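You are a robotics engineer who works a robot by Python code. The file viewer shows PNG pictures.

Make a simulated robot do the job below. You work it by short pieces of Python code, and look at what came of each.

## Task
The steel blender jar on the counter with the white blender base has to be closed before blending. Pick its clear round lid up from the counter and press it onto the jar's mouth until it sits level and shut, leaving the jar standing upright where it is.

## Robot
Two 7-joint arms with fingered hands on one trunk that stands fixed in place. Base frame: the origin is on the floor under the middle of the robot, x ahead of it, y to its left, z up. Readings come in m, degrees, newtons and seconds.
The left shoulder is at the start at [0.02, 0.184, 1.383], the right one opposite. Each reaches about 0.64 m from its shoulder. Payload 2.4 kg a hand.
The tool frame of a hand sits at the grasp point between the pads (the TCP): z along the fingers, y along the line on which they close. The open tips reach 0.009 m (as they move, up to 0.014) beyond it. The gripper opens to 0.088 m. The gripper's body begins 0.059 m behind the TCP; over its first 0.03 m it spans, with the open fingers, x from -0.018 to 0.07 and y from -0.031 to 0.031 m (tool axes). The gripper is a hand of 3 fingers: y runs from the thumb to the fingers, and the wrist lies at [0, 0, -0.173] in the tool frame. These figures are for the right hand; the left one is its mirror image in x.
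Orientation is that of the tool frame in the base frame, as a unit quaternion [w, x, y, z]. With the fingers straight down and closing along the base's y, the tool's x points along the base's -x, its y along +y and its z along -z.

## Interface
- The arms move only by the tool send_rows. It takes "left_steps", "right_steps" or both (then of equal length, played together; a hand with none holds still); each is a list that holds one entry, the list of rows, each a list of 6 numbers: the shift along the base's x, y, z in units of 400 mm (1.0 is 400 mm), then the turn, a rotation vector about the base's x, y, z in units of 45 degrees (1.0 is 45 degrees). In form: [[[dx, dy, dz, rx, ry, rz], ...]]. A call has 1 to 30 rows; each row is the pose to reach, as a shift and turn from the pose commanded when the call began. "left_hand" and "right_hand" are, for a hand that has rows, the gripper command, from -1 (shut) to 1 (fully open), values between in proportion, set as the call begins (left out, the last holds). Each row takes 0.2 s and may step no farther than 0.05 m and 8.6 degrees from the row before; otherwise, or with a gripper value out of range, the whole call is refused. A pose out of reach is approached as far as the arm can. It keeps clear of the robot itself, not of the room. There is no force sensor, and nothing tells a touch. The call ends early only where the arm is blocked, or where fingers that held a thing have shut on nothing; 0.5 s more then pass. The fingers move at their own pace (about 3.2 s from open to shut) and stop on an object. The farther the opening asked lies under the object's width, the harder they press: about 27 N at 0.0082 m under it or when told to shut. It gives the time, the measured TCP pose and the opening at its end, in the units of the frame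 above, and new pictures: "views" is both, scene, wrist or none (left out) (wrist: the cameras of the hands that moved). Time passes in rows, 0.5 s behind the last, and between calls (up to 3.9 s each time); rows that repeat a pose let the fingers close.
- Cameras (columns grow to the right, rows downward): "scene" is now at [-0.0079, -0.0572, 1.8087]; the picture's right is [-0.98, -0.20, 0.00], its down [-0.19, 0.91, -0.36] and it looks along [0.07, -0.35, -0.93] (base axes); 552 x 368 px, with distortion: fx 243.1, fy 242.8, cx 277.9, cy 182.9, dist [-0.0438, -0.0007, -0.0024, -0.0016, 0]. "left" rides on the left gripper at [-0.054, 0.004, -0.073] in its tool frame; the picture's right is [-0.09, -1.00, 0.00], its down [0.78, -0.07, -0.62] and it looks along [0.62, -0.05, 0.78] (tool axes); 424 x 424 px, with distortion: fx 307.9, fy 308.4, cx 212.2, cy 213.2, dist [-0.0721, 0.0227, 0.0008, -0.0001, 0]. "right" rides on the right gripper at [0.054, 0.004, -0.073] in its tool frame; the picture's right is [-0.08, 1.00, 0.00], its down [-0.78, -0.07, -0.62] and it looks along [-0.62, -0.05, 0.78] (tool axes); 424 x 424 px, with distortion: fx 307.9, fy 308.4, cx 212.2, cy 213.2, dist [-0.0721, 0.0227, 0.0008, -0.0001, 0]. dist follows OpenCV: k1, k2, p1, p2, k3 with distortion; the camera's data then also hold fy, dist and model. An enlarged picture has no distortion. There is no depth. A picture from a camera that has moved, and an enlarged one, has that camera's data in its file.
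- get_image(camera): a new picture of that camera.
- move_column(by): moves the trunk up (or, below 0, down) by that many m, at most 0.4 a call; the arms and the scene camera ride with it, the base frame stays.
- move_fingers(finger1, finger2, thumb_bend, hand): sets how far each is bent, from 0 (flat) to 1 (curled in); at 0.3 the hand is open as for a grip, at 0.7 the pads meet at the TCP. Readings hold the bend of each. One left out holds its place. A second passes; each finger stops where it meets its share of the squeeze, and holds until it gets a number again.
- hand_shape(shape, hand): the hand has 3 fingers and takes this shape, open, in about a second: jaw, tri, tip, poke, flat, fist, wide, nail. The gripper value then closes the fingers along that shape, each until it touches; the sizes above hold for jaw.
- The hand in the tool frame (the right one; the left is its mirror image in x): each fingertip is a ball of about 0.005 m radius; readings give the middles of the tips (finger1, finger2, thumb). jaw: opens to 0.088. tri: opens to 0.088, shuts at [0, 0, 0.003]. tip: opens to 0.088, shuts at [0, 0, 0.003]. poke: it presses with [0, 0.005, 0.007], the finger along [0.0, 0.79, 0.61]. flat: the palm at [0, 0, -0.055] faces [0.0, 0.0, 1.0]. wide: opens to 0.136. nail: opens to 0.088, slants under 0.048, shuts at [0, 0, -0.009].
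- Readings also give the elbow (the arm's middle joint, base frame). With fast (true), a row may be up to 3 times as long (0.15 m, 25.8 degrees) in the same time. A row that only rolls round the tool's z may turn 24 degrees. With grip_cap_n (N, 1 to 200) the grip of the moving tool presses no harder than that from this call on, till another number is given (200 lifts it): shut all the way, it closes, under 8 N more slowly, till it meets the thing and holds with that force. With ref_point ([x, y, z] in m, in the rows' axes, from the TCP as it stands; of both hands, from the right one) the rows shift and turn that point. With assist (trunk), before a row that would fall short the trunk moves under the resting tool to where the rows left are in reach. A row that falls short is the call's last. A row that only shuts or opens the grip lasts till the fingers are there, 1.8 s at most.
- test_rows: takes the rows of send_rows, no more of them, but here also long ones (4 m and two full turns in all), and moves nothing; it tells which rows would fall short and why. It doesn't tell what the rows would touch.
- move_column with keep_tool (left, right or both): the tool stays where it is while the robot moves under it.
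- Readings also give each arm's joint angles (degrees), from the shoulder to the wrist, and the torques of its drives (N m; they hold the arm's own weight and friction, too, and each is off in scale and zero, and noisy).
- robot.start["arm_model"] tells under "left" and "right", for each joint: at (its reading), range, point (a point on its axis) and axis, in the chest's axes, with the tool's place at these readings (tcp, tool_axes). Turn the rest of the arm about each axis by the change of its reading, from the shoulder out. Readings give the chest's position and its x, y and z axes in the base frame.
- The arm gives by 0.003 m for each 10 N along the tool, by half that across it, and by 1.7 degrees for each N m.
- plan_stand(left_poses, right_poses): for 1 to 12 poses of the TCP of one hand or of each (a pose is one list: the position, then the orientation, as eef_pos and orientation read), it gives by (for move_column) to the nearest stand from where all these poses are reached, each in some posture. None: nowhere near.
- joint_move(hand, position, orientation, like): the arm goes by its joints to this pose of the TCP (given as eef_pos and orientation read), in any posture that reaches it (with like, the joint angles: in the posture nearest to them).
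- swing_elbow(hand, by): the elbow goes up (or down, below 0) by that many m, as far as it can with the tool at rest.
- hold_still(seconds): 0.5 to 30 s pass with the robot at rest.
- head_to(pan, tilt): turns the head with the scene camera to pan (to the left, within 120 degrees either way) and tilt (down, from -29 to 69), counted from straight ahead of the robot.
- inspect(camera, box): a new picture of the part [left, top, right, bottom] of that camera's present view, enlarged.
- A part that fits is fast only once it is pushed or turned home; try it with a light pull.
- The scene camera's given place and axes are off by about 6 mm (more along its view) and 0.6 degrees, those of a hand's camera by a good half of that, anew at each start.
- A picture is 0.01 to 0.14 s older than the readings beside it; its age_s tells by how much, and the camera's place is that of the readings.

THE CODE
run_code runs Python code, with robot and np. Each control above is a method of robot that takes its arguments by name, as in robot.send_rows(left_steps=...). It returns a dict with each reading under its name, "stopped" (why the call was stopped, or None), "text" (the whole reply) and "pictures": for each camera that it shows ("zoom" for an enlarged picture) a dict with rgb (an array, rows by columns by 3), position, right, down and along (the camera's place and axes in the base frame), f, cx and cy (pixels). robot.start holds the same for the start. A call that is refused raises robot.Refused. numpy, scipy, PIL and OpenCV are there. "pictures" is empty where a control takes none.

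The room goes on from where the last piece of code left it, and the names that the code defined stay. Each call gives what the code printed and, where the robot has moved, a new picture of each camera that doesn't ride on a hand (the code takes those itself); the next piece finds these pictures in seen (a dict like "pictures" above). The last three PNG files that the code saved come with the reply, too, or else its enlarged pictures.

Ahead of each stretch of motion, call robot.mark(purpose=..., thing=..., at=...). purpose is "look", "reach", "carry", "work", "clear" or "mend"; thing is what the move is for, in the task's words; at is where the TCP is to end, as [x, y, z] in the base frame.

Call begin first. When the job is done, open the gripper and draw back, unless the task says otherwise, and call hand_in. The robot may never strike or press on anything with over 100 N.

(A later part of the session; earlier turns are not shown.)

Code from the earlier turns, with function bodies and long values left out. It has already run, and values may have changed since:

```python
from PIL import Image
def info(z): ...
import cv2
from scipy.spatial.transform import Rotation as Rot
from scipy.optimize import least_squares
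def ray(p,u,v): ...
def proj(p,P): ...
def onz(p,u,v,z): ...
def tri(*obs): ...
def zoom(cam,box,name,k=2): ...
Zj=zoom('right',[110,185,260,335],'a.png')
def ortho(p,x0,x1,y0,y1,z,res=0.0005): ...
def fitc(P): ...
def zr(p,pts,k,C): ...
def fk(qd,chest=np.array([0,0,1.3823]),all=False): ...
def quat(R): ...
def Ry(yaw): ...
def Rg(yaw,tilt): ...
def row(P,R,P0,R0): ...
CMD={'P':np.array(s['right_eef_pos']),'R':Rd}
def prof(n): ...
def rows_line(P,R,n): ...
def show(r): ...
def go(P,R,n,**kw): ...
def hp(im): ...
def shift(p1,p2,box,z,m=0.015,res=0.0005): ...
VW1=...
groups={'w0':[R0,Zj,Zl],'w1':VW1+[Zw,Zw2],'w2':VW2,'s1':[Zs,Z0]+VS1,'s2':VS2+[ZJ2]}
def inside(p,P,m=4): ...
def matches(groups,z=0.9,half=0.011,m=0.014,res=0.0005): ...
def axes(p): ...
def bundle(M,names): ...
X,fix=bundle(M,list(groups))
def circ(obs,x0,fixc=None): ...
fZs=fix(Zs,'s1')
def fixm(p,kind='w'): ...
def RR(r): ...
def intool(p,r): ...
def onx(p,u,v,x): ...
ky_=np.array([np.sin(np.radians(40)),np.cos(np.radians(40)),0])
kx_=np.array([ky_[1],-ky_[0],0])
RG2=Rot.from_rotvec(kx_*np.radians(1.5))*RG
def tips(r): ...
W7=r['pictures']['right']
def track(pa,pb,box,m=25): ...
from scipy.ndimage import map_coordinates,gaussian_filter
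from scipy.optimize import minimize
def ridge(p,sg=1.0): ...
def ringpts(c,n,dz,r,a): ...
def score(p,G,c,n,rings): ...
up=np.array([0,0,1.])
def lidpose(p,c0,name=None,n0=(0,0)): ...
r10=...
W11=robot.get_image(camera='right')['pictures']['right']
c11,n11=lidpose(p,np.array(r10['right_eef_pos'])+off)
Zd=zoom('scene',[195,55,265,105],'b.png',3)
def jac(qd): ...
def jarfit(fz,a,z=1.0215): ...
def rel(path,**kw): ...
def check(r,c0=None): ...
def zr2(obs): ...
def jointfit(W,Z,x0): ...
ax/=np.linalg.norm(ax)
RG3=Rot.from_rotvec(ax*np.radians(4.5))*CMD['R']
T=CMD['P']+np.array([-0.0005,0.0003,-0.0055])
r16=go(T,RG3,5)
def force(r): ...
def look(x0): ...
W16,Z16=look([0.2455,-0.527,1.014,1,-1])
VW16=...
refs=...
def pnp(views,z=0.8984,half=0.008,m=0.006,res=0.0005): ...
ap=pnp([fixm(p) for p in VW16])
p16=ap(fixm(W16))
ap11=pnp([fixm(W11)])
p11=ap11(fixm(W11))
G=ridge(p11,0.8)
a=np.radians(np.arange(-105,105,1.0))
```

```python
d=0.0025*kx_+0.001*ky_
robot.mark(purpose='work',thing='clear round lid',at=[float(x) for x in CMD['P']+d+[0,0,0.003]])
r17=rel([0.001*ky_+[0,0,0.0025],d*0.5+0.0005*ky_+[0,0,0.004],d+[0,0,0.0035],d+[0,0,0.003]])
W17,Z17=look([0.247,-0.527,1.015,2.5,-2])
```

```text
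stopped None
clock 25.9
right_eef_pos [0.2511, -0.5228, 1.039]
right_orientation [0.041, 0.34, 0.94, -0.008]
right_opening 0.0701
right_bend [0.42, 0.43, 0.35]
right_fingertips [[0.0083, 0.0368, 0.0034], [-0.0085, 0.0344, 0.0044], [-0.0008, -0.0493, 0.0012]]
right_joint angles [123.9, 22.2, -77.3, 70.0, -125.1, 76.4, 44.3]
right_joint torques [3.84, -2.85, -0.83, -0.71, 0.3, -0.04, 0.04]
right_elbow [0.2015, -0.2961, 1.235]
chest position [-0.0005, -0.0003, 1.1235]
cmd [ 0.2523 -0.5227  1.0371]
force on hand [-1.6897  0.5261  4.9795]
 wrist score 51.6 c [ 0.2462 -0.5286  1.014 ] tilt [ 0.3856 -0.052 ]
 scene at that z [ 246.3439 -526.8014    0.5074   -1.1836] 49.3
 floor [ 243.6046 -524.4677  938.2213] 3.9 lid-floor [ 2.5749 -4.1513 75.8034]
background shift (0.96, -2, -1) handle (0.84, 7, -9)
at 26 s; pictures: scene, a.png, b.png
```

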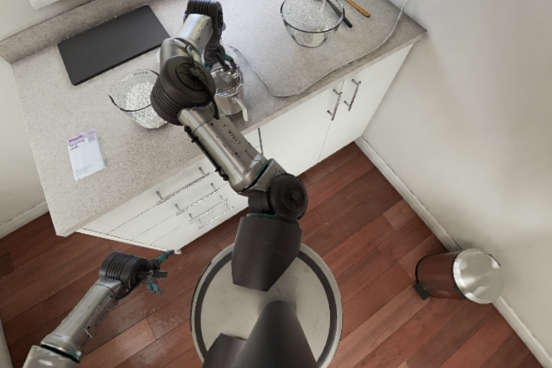

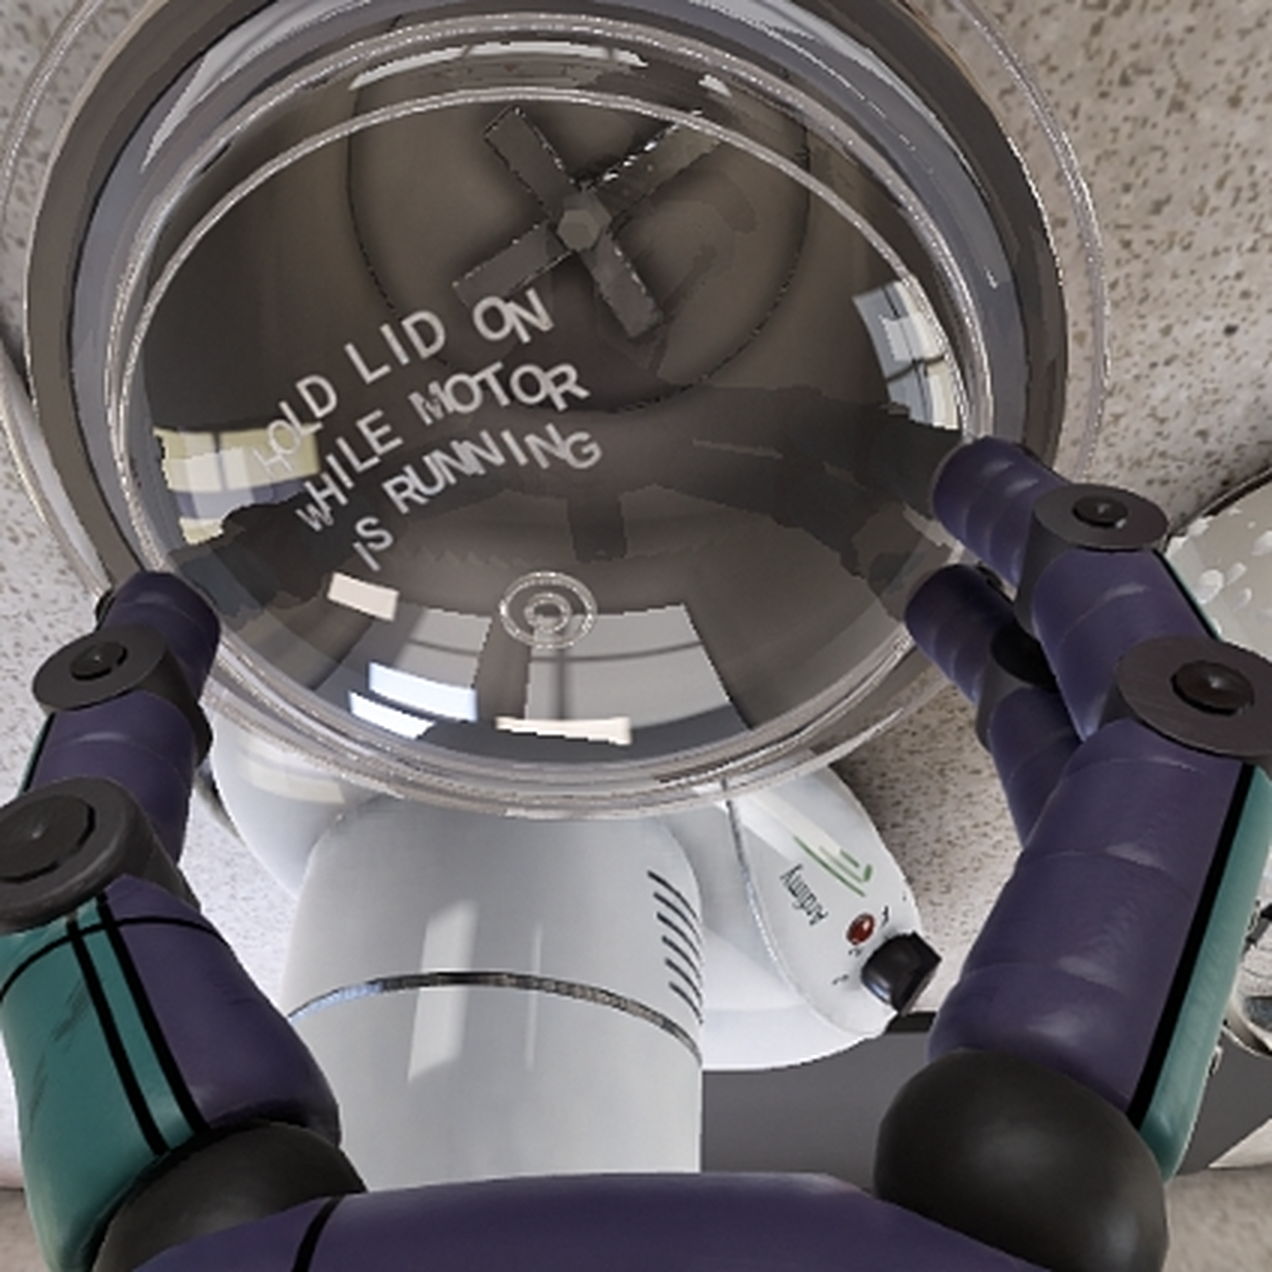

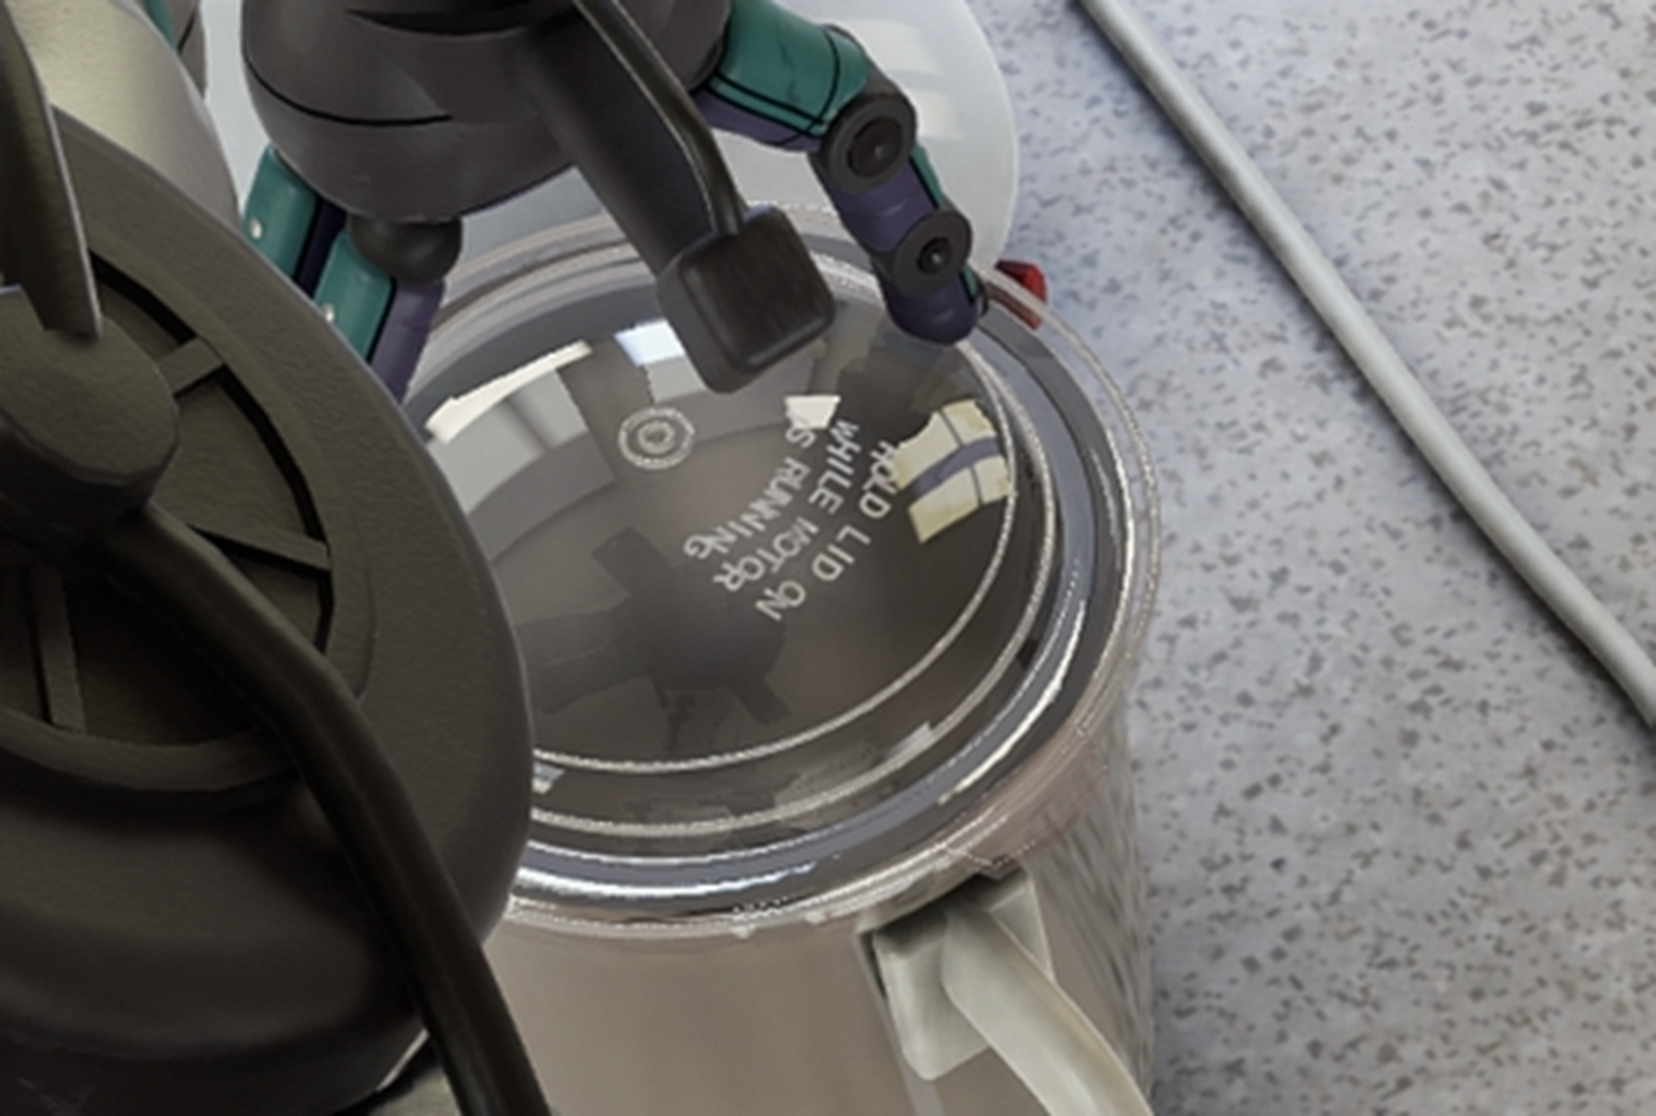

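```python
d=np.array([-0.0004,0.0003,-0.009])
robot.mark(purpose='work',thing='clear round lid',at=[float(x) for x in CMD['P']+d])
r18=rel([d*a for a in (0.25,0.5,0.75,1.0)])
W18,Z18=look([0.246,-0.528,1.013,0.3,0])
```

```text
stopped None
clock 27.1
right_eef_pos [0.2509, -0.5217, 1.0357]
right_orientation [0.041, 0.339, 0.94, -0.012]
right_opening 0.068
right_bend [0.41, 0.42, 0.35]
right_fingertips [[0.008, 0.0374, 0.0036], [-0.008, 0.0358, 0.003], [0.0, -0.0512, 0.0014]]
right_joint angles [123.6, 21.9, -77.0, 70.9, -124.7, 75.4, 43.8]
right_joint torques [0.75, 0.52, 1.74, 2.11, -0.26, 0.67, 0.05]
right_elbow [0.2015, -0.2968, 1.2358]
chest position [-0.0007, 0.0016, 1.1238]
cmd [ 0.2519 -0.5224  1.0281]
force on hand [ 1.1265 -2.0741 18.962 ]
 wrist score 46.5 c [ 0.246  -0.5286  1.0135] tilt [ 0.3062 -0.1812]
 scene at that z [ 246.3376 -527.4796    0.4289   -1.258 ] 49.5
 floor [ 242.4818 -524.7465  939.8574] 4.3 lid-floor [ 3.5593 -3.8962 73.6229]
background shift (0.96, 0, 1) handle (0.87, 10, -9)
at 27 s; pictures: scene, a.png, b.png
```

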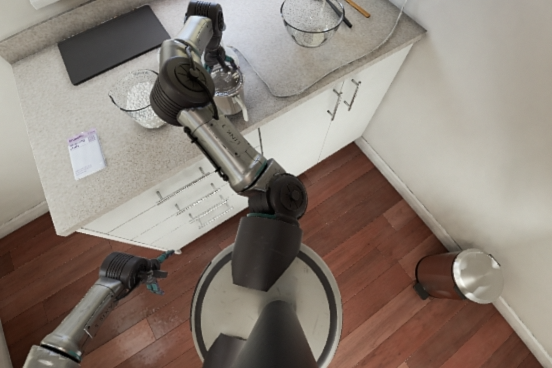

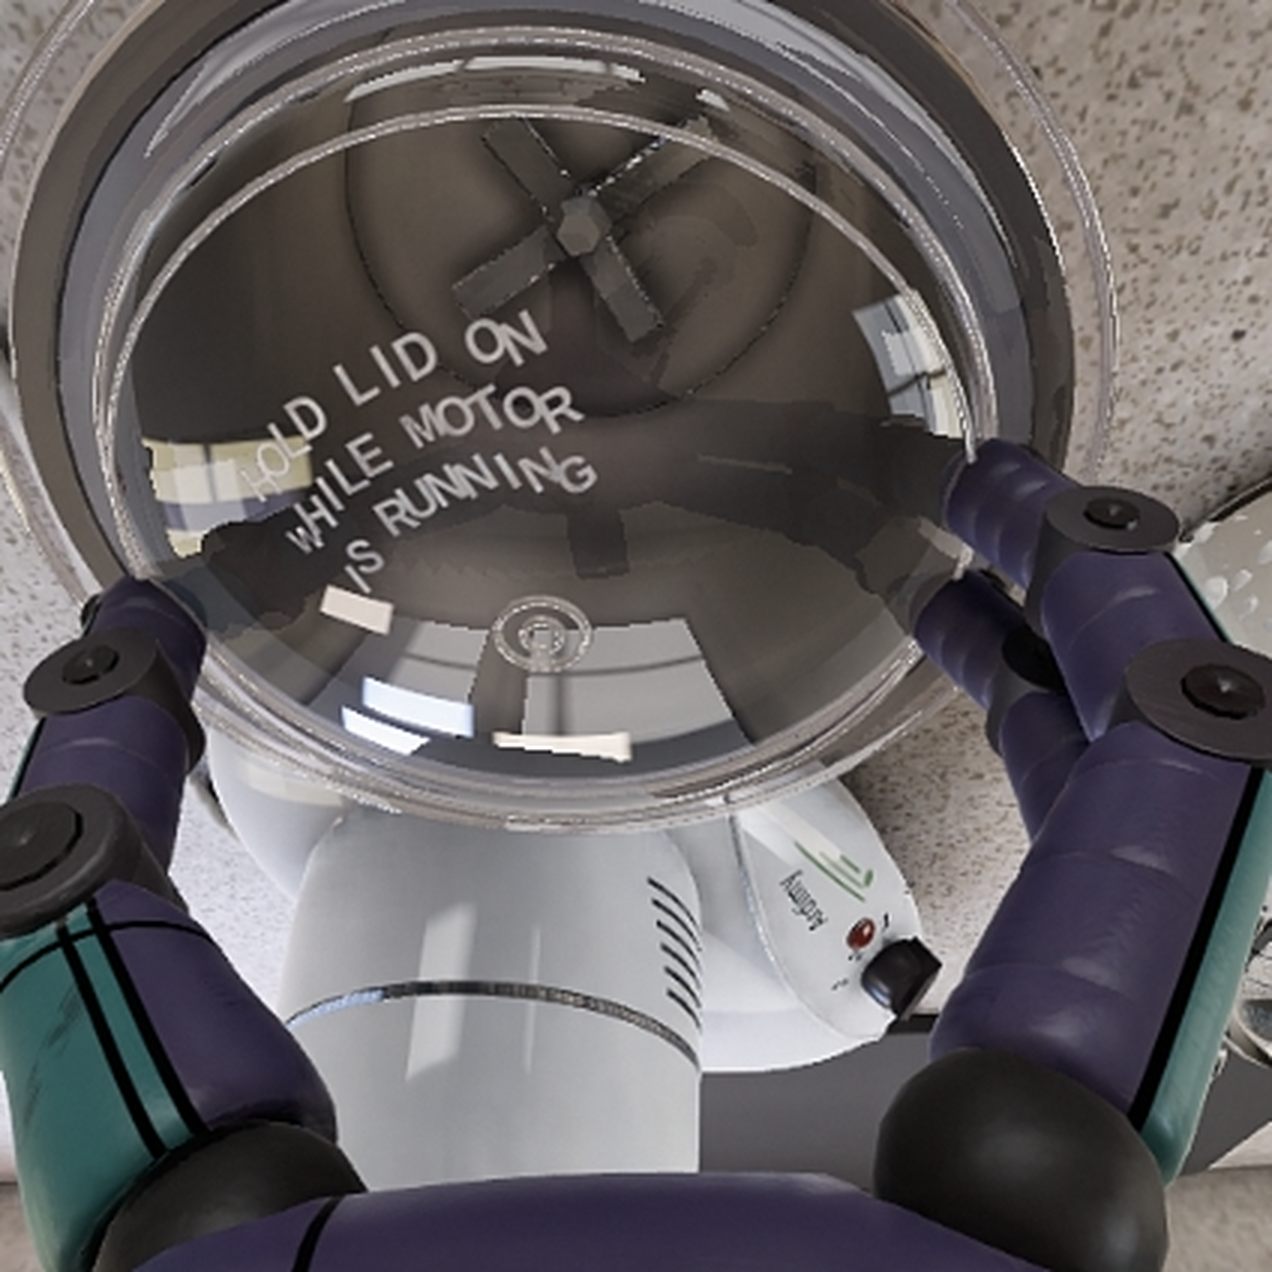

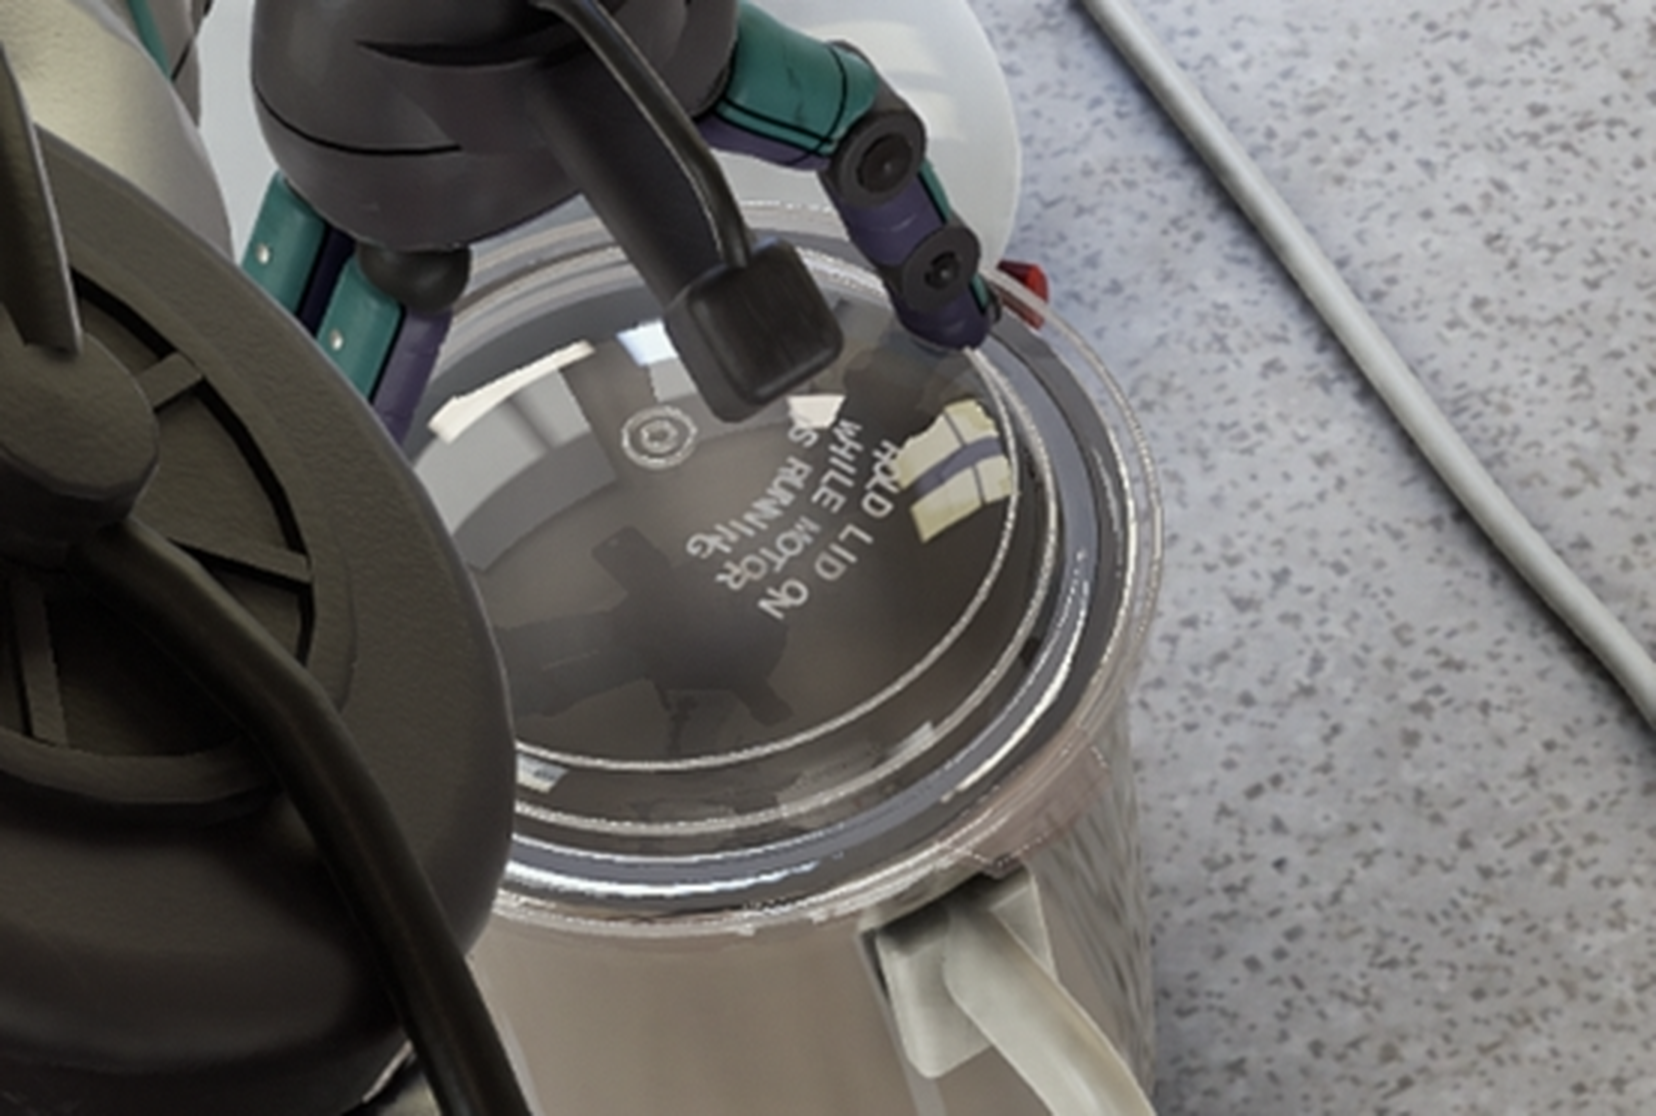

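```python
d=np.array([0,0,-0.011])
robot.mark(purpose='work',thing='clear round lid',at=[float(x) for x in CMD['P']+d])
r19=rel([d*a for a in (0.25,0.5,0.75,1.0)])
W19,Z19=look([0.246,-0.528,1.013,0.3,0])
print('lid',track(Z18,Z19,(600,390,720,490)),'handle',track(Z18,Z19,(860,960,1100,1080)))
```

```text
stopped stopped in row 4 (right hand): the arm was blocked; the commanded pose is now the measured one
clock 28.6
right_eef_pos [0.2512, -0.522, 1.036]
right_orientation [0.044, 0.339, 0.94, -0.015]
right_opening 0.0694
right_bend [0.4, 0.41, 0.35]
right_fingertips [[0.0078, 0.0383, 0.0029], [-0.0076, 0.0369, 0.0036], [0.0002, -0.0499, 0.0007]]
right_joint angles [123.5, 21.7, -77.3, 71.1, -124.4, 75.1, 43.5]
right_joint torques [2.89, -1.06, 0.27, -0.16, 0.23, 0.21, 0.04]
right_elbow [0.2007, -0.3002, 1.2352]
chest position [-0.0008, 0.0014, 1.1235]
cmd [ 0.2512 -0.522   1.036 ]
force on hand [-1.5335  1.4155 10.8871]
 wrist score 49.4 c [ 0.2459 -0.5293  1.0136] tilt [ 0.5545 -0.0693]
 scene at that z [ 246.828  -527.6675    0.4831   -1.207 ] 49.9
 floor [ 241.9809 -525.212   940.2748] 4.1 lid-floor [ 3.8702 -4.1252 73.343 ]
background shift (0.96, -3, -2) handle (0.84, 6, -11)
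lid (0.94, -5, -3) handle (0.91, -3, -1)
at 29 s; pictures: scene, a.png, b.png
```

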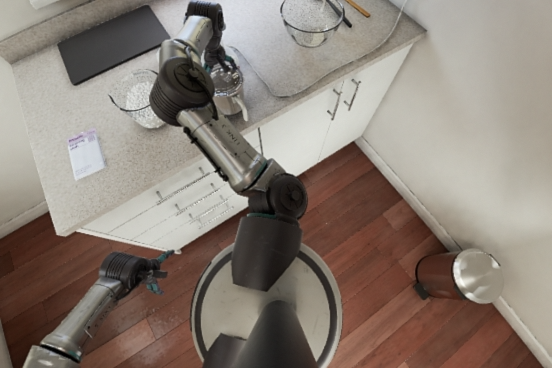

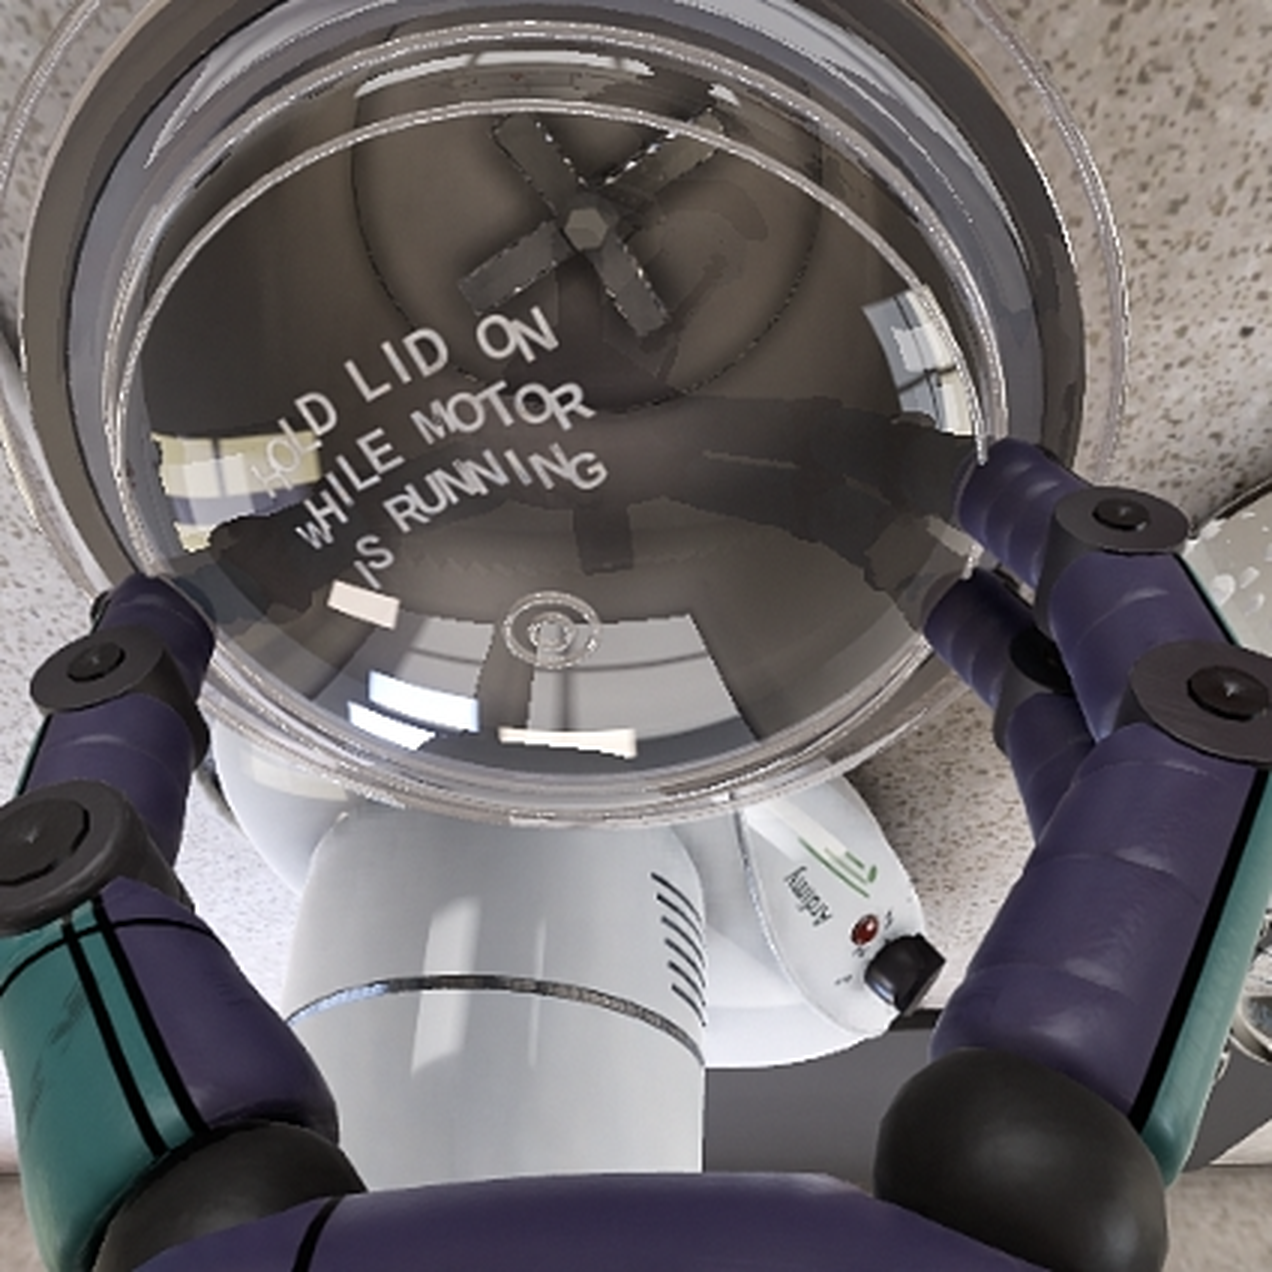

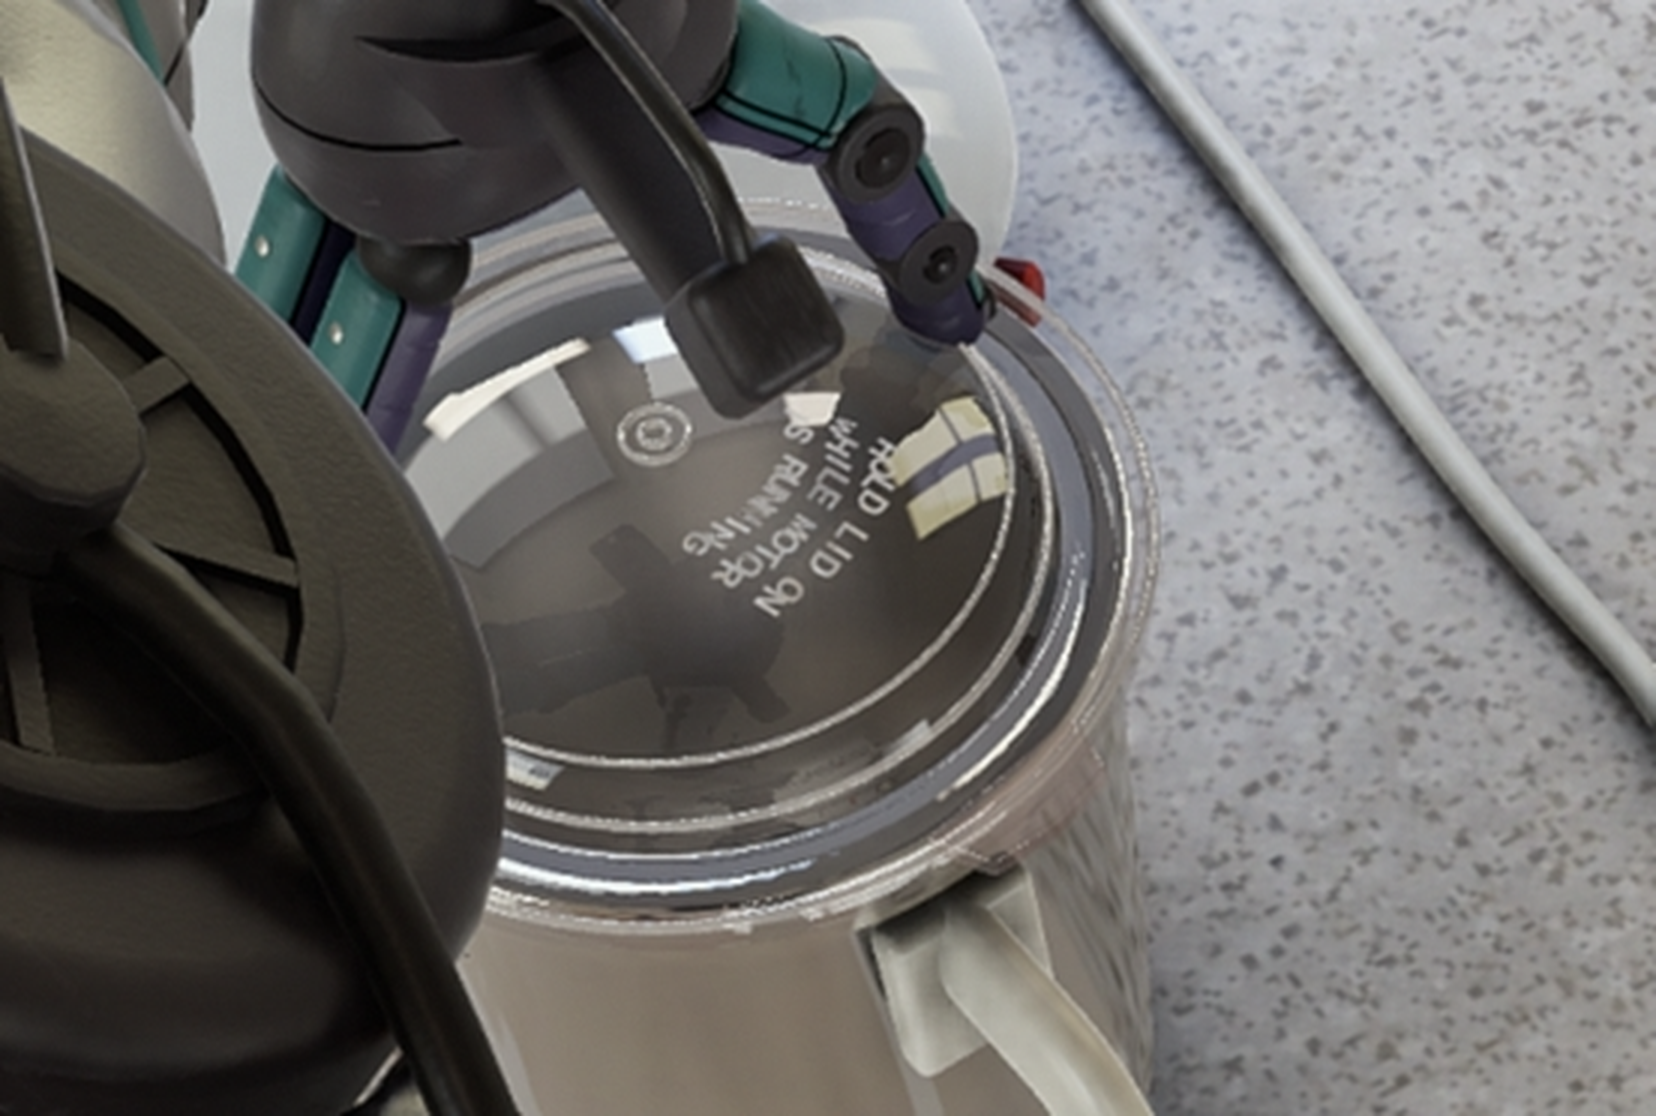

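```python
cL=np.array([0.2459,-0.5290,1.0136])
T=cL+0.005*ky_+[0,0,0.0188];T[:2]+=[0.0002,0.0008]
robot.mark(purpose='work',thing='clear round lid',at=[float(x) for x in T])
rows=[[0,0,0.001/0.4,0,0,0]]*2+rows_line(T,RG2,4)
r=robot.send_rows(right_steps=[rows],right_hand=0.55);CMD['P']=T;CMD['R']=RG2;show(r);print(tips(r),T)
W20,Z20=look([0.246,-0.528,1.0135,0.3,0])
print('lid',track(Z19,Z20,(600,390,720,490)),'handle',track(Z19,Z20,(860,960,1100,1080)))
```

```text
stopped None
clock 31.2
right_eef_pos [0.2509, -0.5258, 1.0306]
right_orientation [0.01, 0.339, 0.941, 0.006]
right_opening 0.1045
right_bend [0.18, 0.18, 0.09]
right_fingertips [[0.0081, 0.0589, -0.0007], [-0.0083, 0.0578, -0.0019], [0.0002, -0.0585, -0.0032]]
right_joint angles [121.2, 25.6, -76.6, 63.9, -126.3, 80.4, 46.7]
right_joint torques [4.68, -2.19, -1.69, -0.5, -0.08, 0.04, 0.06]
right_elbow [0.1993, -0.3111, 1.2228]
chest position [0.0011, 0.0005, 1.1227]
[[ 0.2822 -0.4753  1.0322]
 [ 0.2941 -0.4866  1.0337]
 [ 0.2134 -0.5707  1.0327]] [ 0.2493 -0.5244  1.0324]
 wrist score 55.9 c [ 0.2455 -0.5288  1.015 ] tilt [ 0.5645 -0.3966]
 scene at that z [ 245.4614 -526.1876    0.4508   -1.1892] 46.9
 floor [ 241.1075 -523.6263  941.3698] 5.0 lid-floor [ 4.3922 -5.1272 73.6688]
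background shift (0.96, 0, -1) handle (0.85, 10, -7)
lid (0.94, 6, 2) handle (0.9, 4, 4)
at 31 s; pictures: scene, a.png, b.png
```

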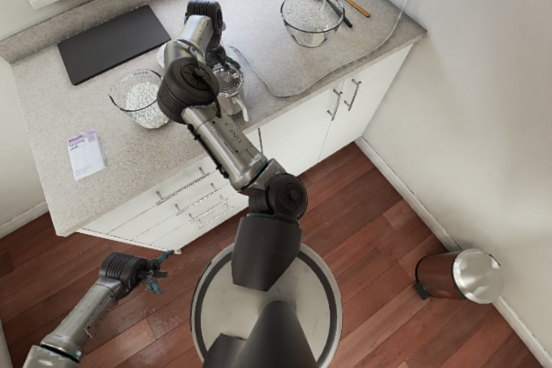

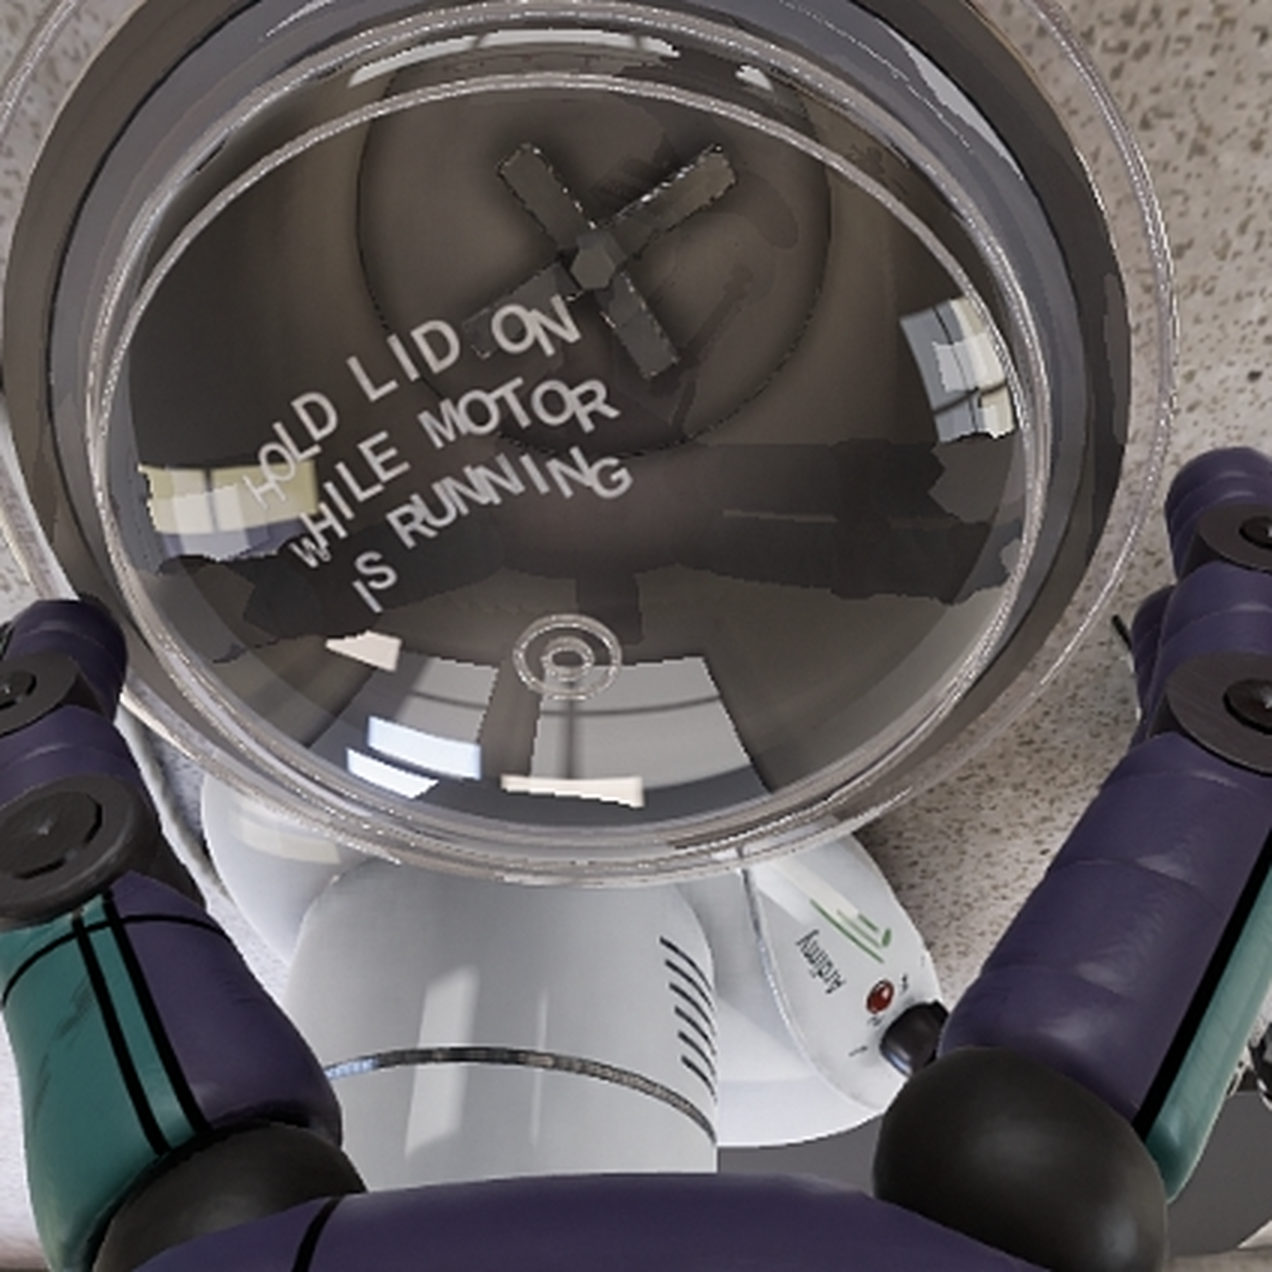

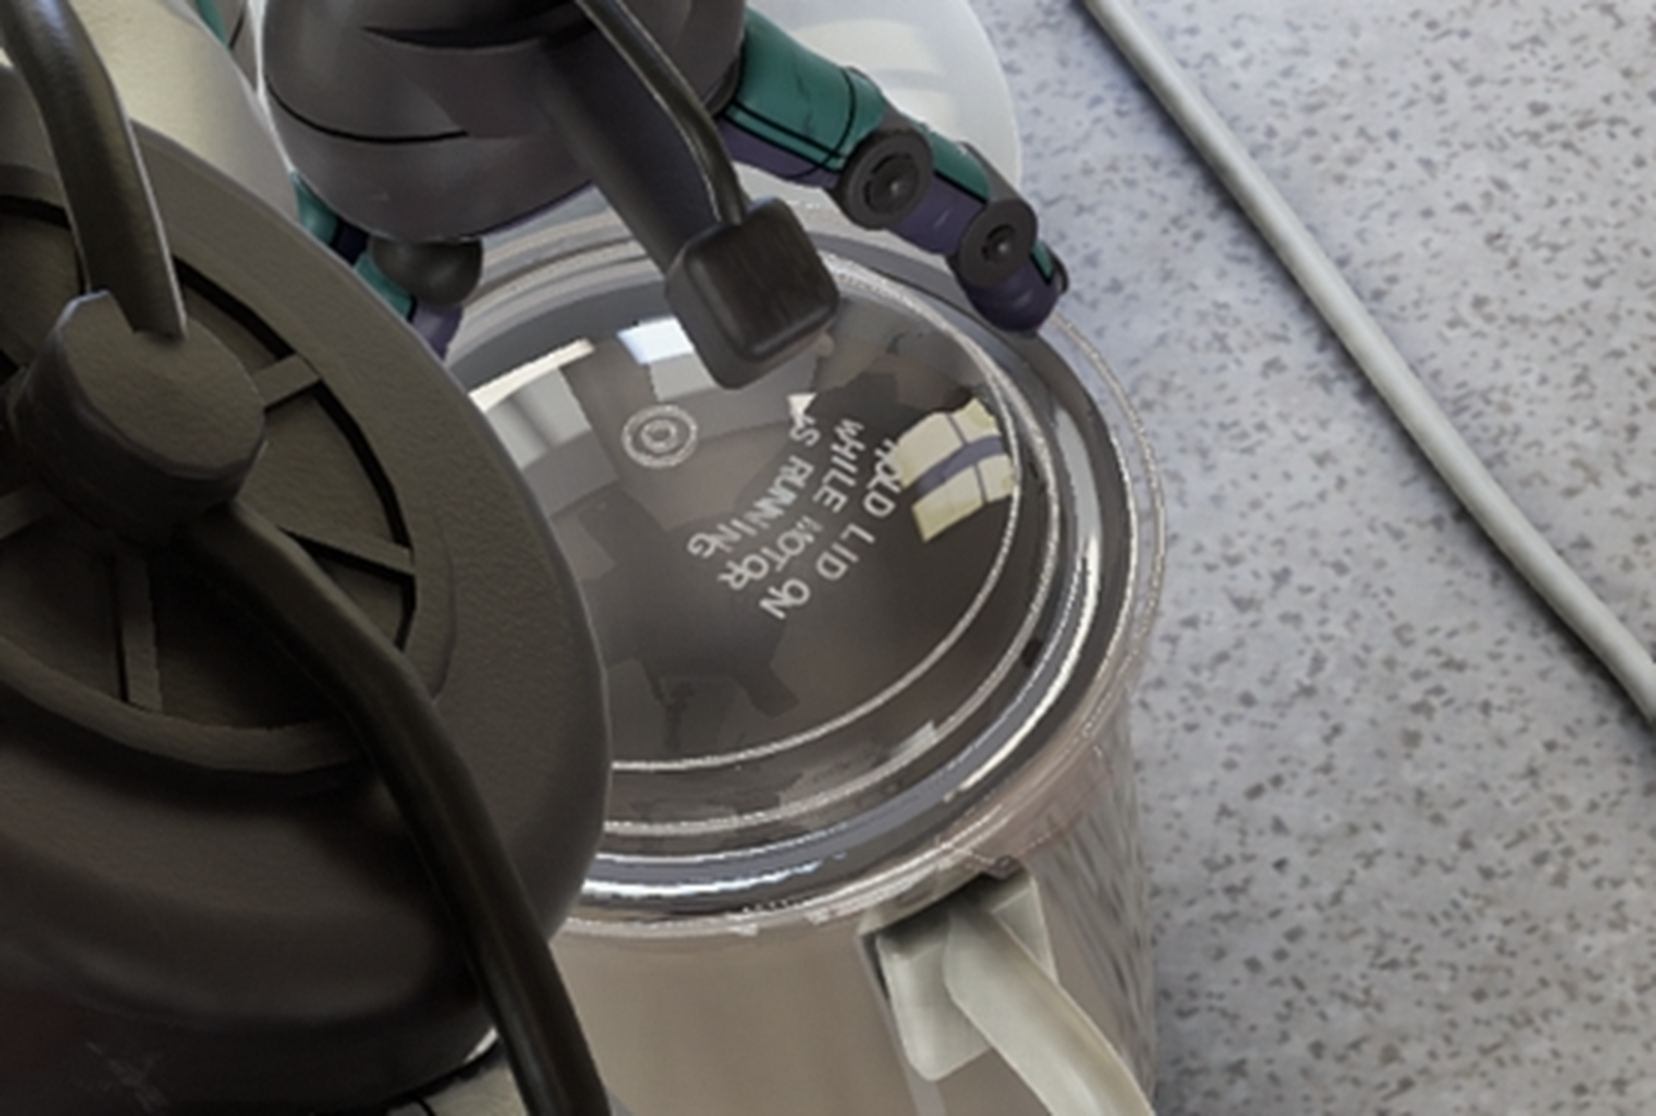

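```python
p20=fixm(W20);c20,_=lidpose(p20,[0.2455,-0.5288,1.015]);p7=fixm(W7);c7,_=lidpose(p7,[0.455,-0.29,0.899])
d=(p7['position']-c7)-(p20['position']-c20);print('to match the pick-up pose',d)
d=np.clip(d,-0.003,0.003);d-=ky_*(d@ky_);d[2]-=0.0005
rows=[[float(x) for x in d*a/0.4]+[0,0,0] for a in (0.7,1,1,1,1)]
robot.mark(purpose='work',thing='clear round lid',at=[float(x) for x in CMD['P']+d+[0,0,0.006]])
r=robot.send_rows(right_steps=[rows],right_hand=-1,grip_cap_n=9);CMD['P']=CMD['P']+d;show(r);print(tips(r))
W21,Z21=look([0.246,-0.528,1.014,0.3,0])
print('lid',track(Z20,Z21,(600,390,720,490)),'handle',track(Z20,Z21,(860,960,1100,1080)))
```

```text
score 55.9 c [ 0.2455 -0.5288  1.015 ] tilt [ 0.5671 -0.3846]
score 58.2 c [ 0.4542 -0.2916  0.8989] tilt [ 0.3838 -0.0305]
to match the pick-up pose [-0.0012  0.003   0.0044]
stopped None
clock 32.7
right_eef_pos [0.2497, -0.5241, 1.0309]
right_orientation [0.01, 0.339, 0.941, 0.007]
right_opening 0.0824
right_bend [0.33, 0.33, 0.31]
right_fingertips [[0.0076, 0.0459, 0.0034], [-0.0074, 0.0464, 0.0029], [0.0002, -0.0543, 0.0003]]
right_joint angles [121.7, 25.0, -77.0, 64.8, -126.5, 80.7, 46.3]
right_joint torques [4.75, -2.26, -1.39, -0.42, -0.12, -0.06, 0.05]
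right_elbow [0.1999, -0.3106, 1.2265]
chest position [0.001, 0.0007, 1.1227]
[[ 0.2732 -0.4839  1.0283]
 [ 0.285  -0.4931  1.029 ]
 [ 0.2149 -0.5658  1.0295]]
 wrist score 58.5 c [ 0.2459 -0.5283  1.0143] tilt [ 0.353  -0.2172]
 scene at that z [ 246.0572 -527.2187    0.3433   -1.1459] 49.3
 floor [ 241.5652 -523.4709  941.6574] 4.6 lid-floor [ 4.3638 -4.8783 72.5991]
background shift (0.96, -1, 0) handle (0.75, 4, -4)
lid (0.94, -1, -2) handle (0.79, -5, 5)
at 33 s; pictures: scene, a.png, b.png
```

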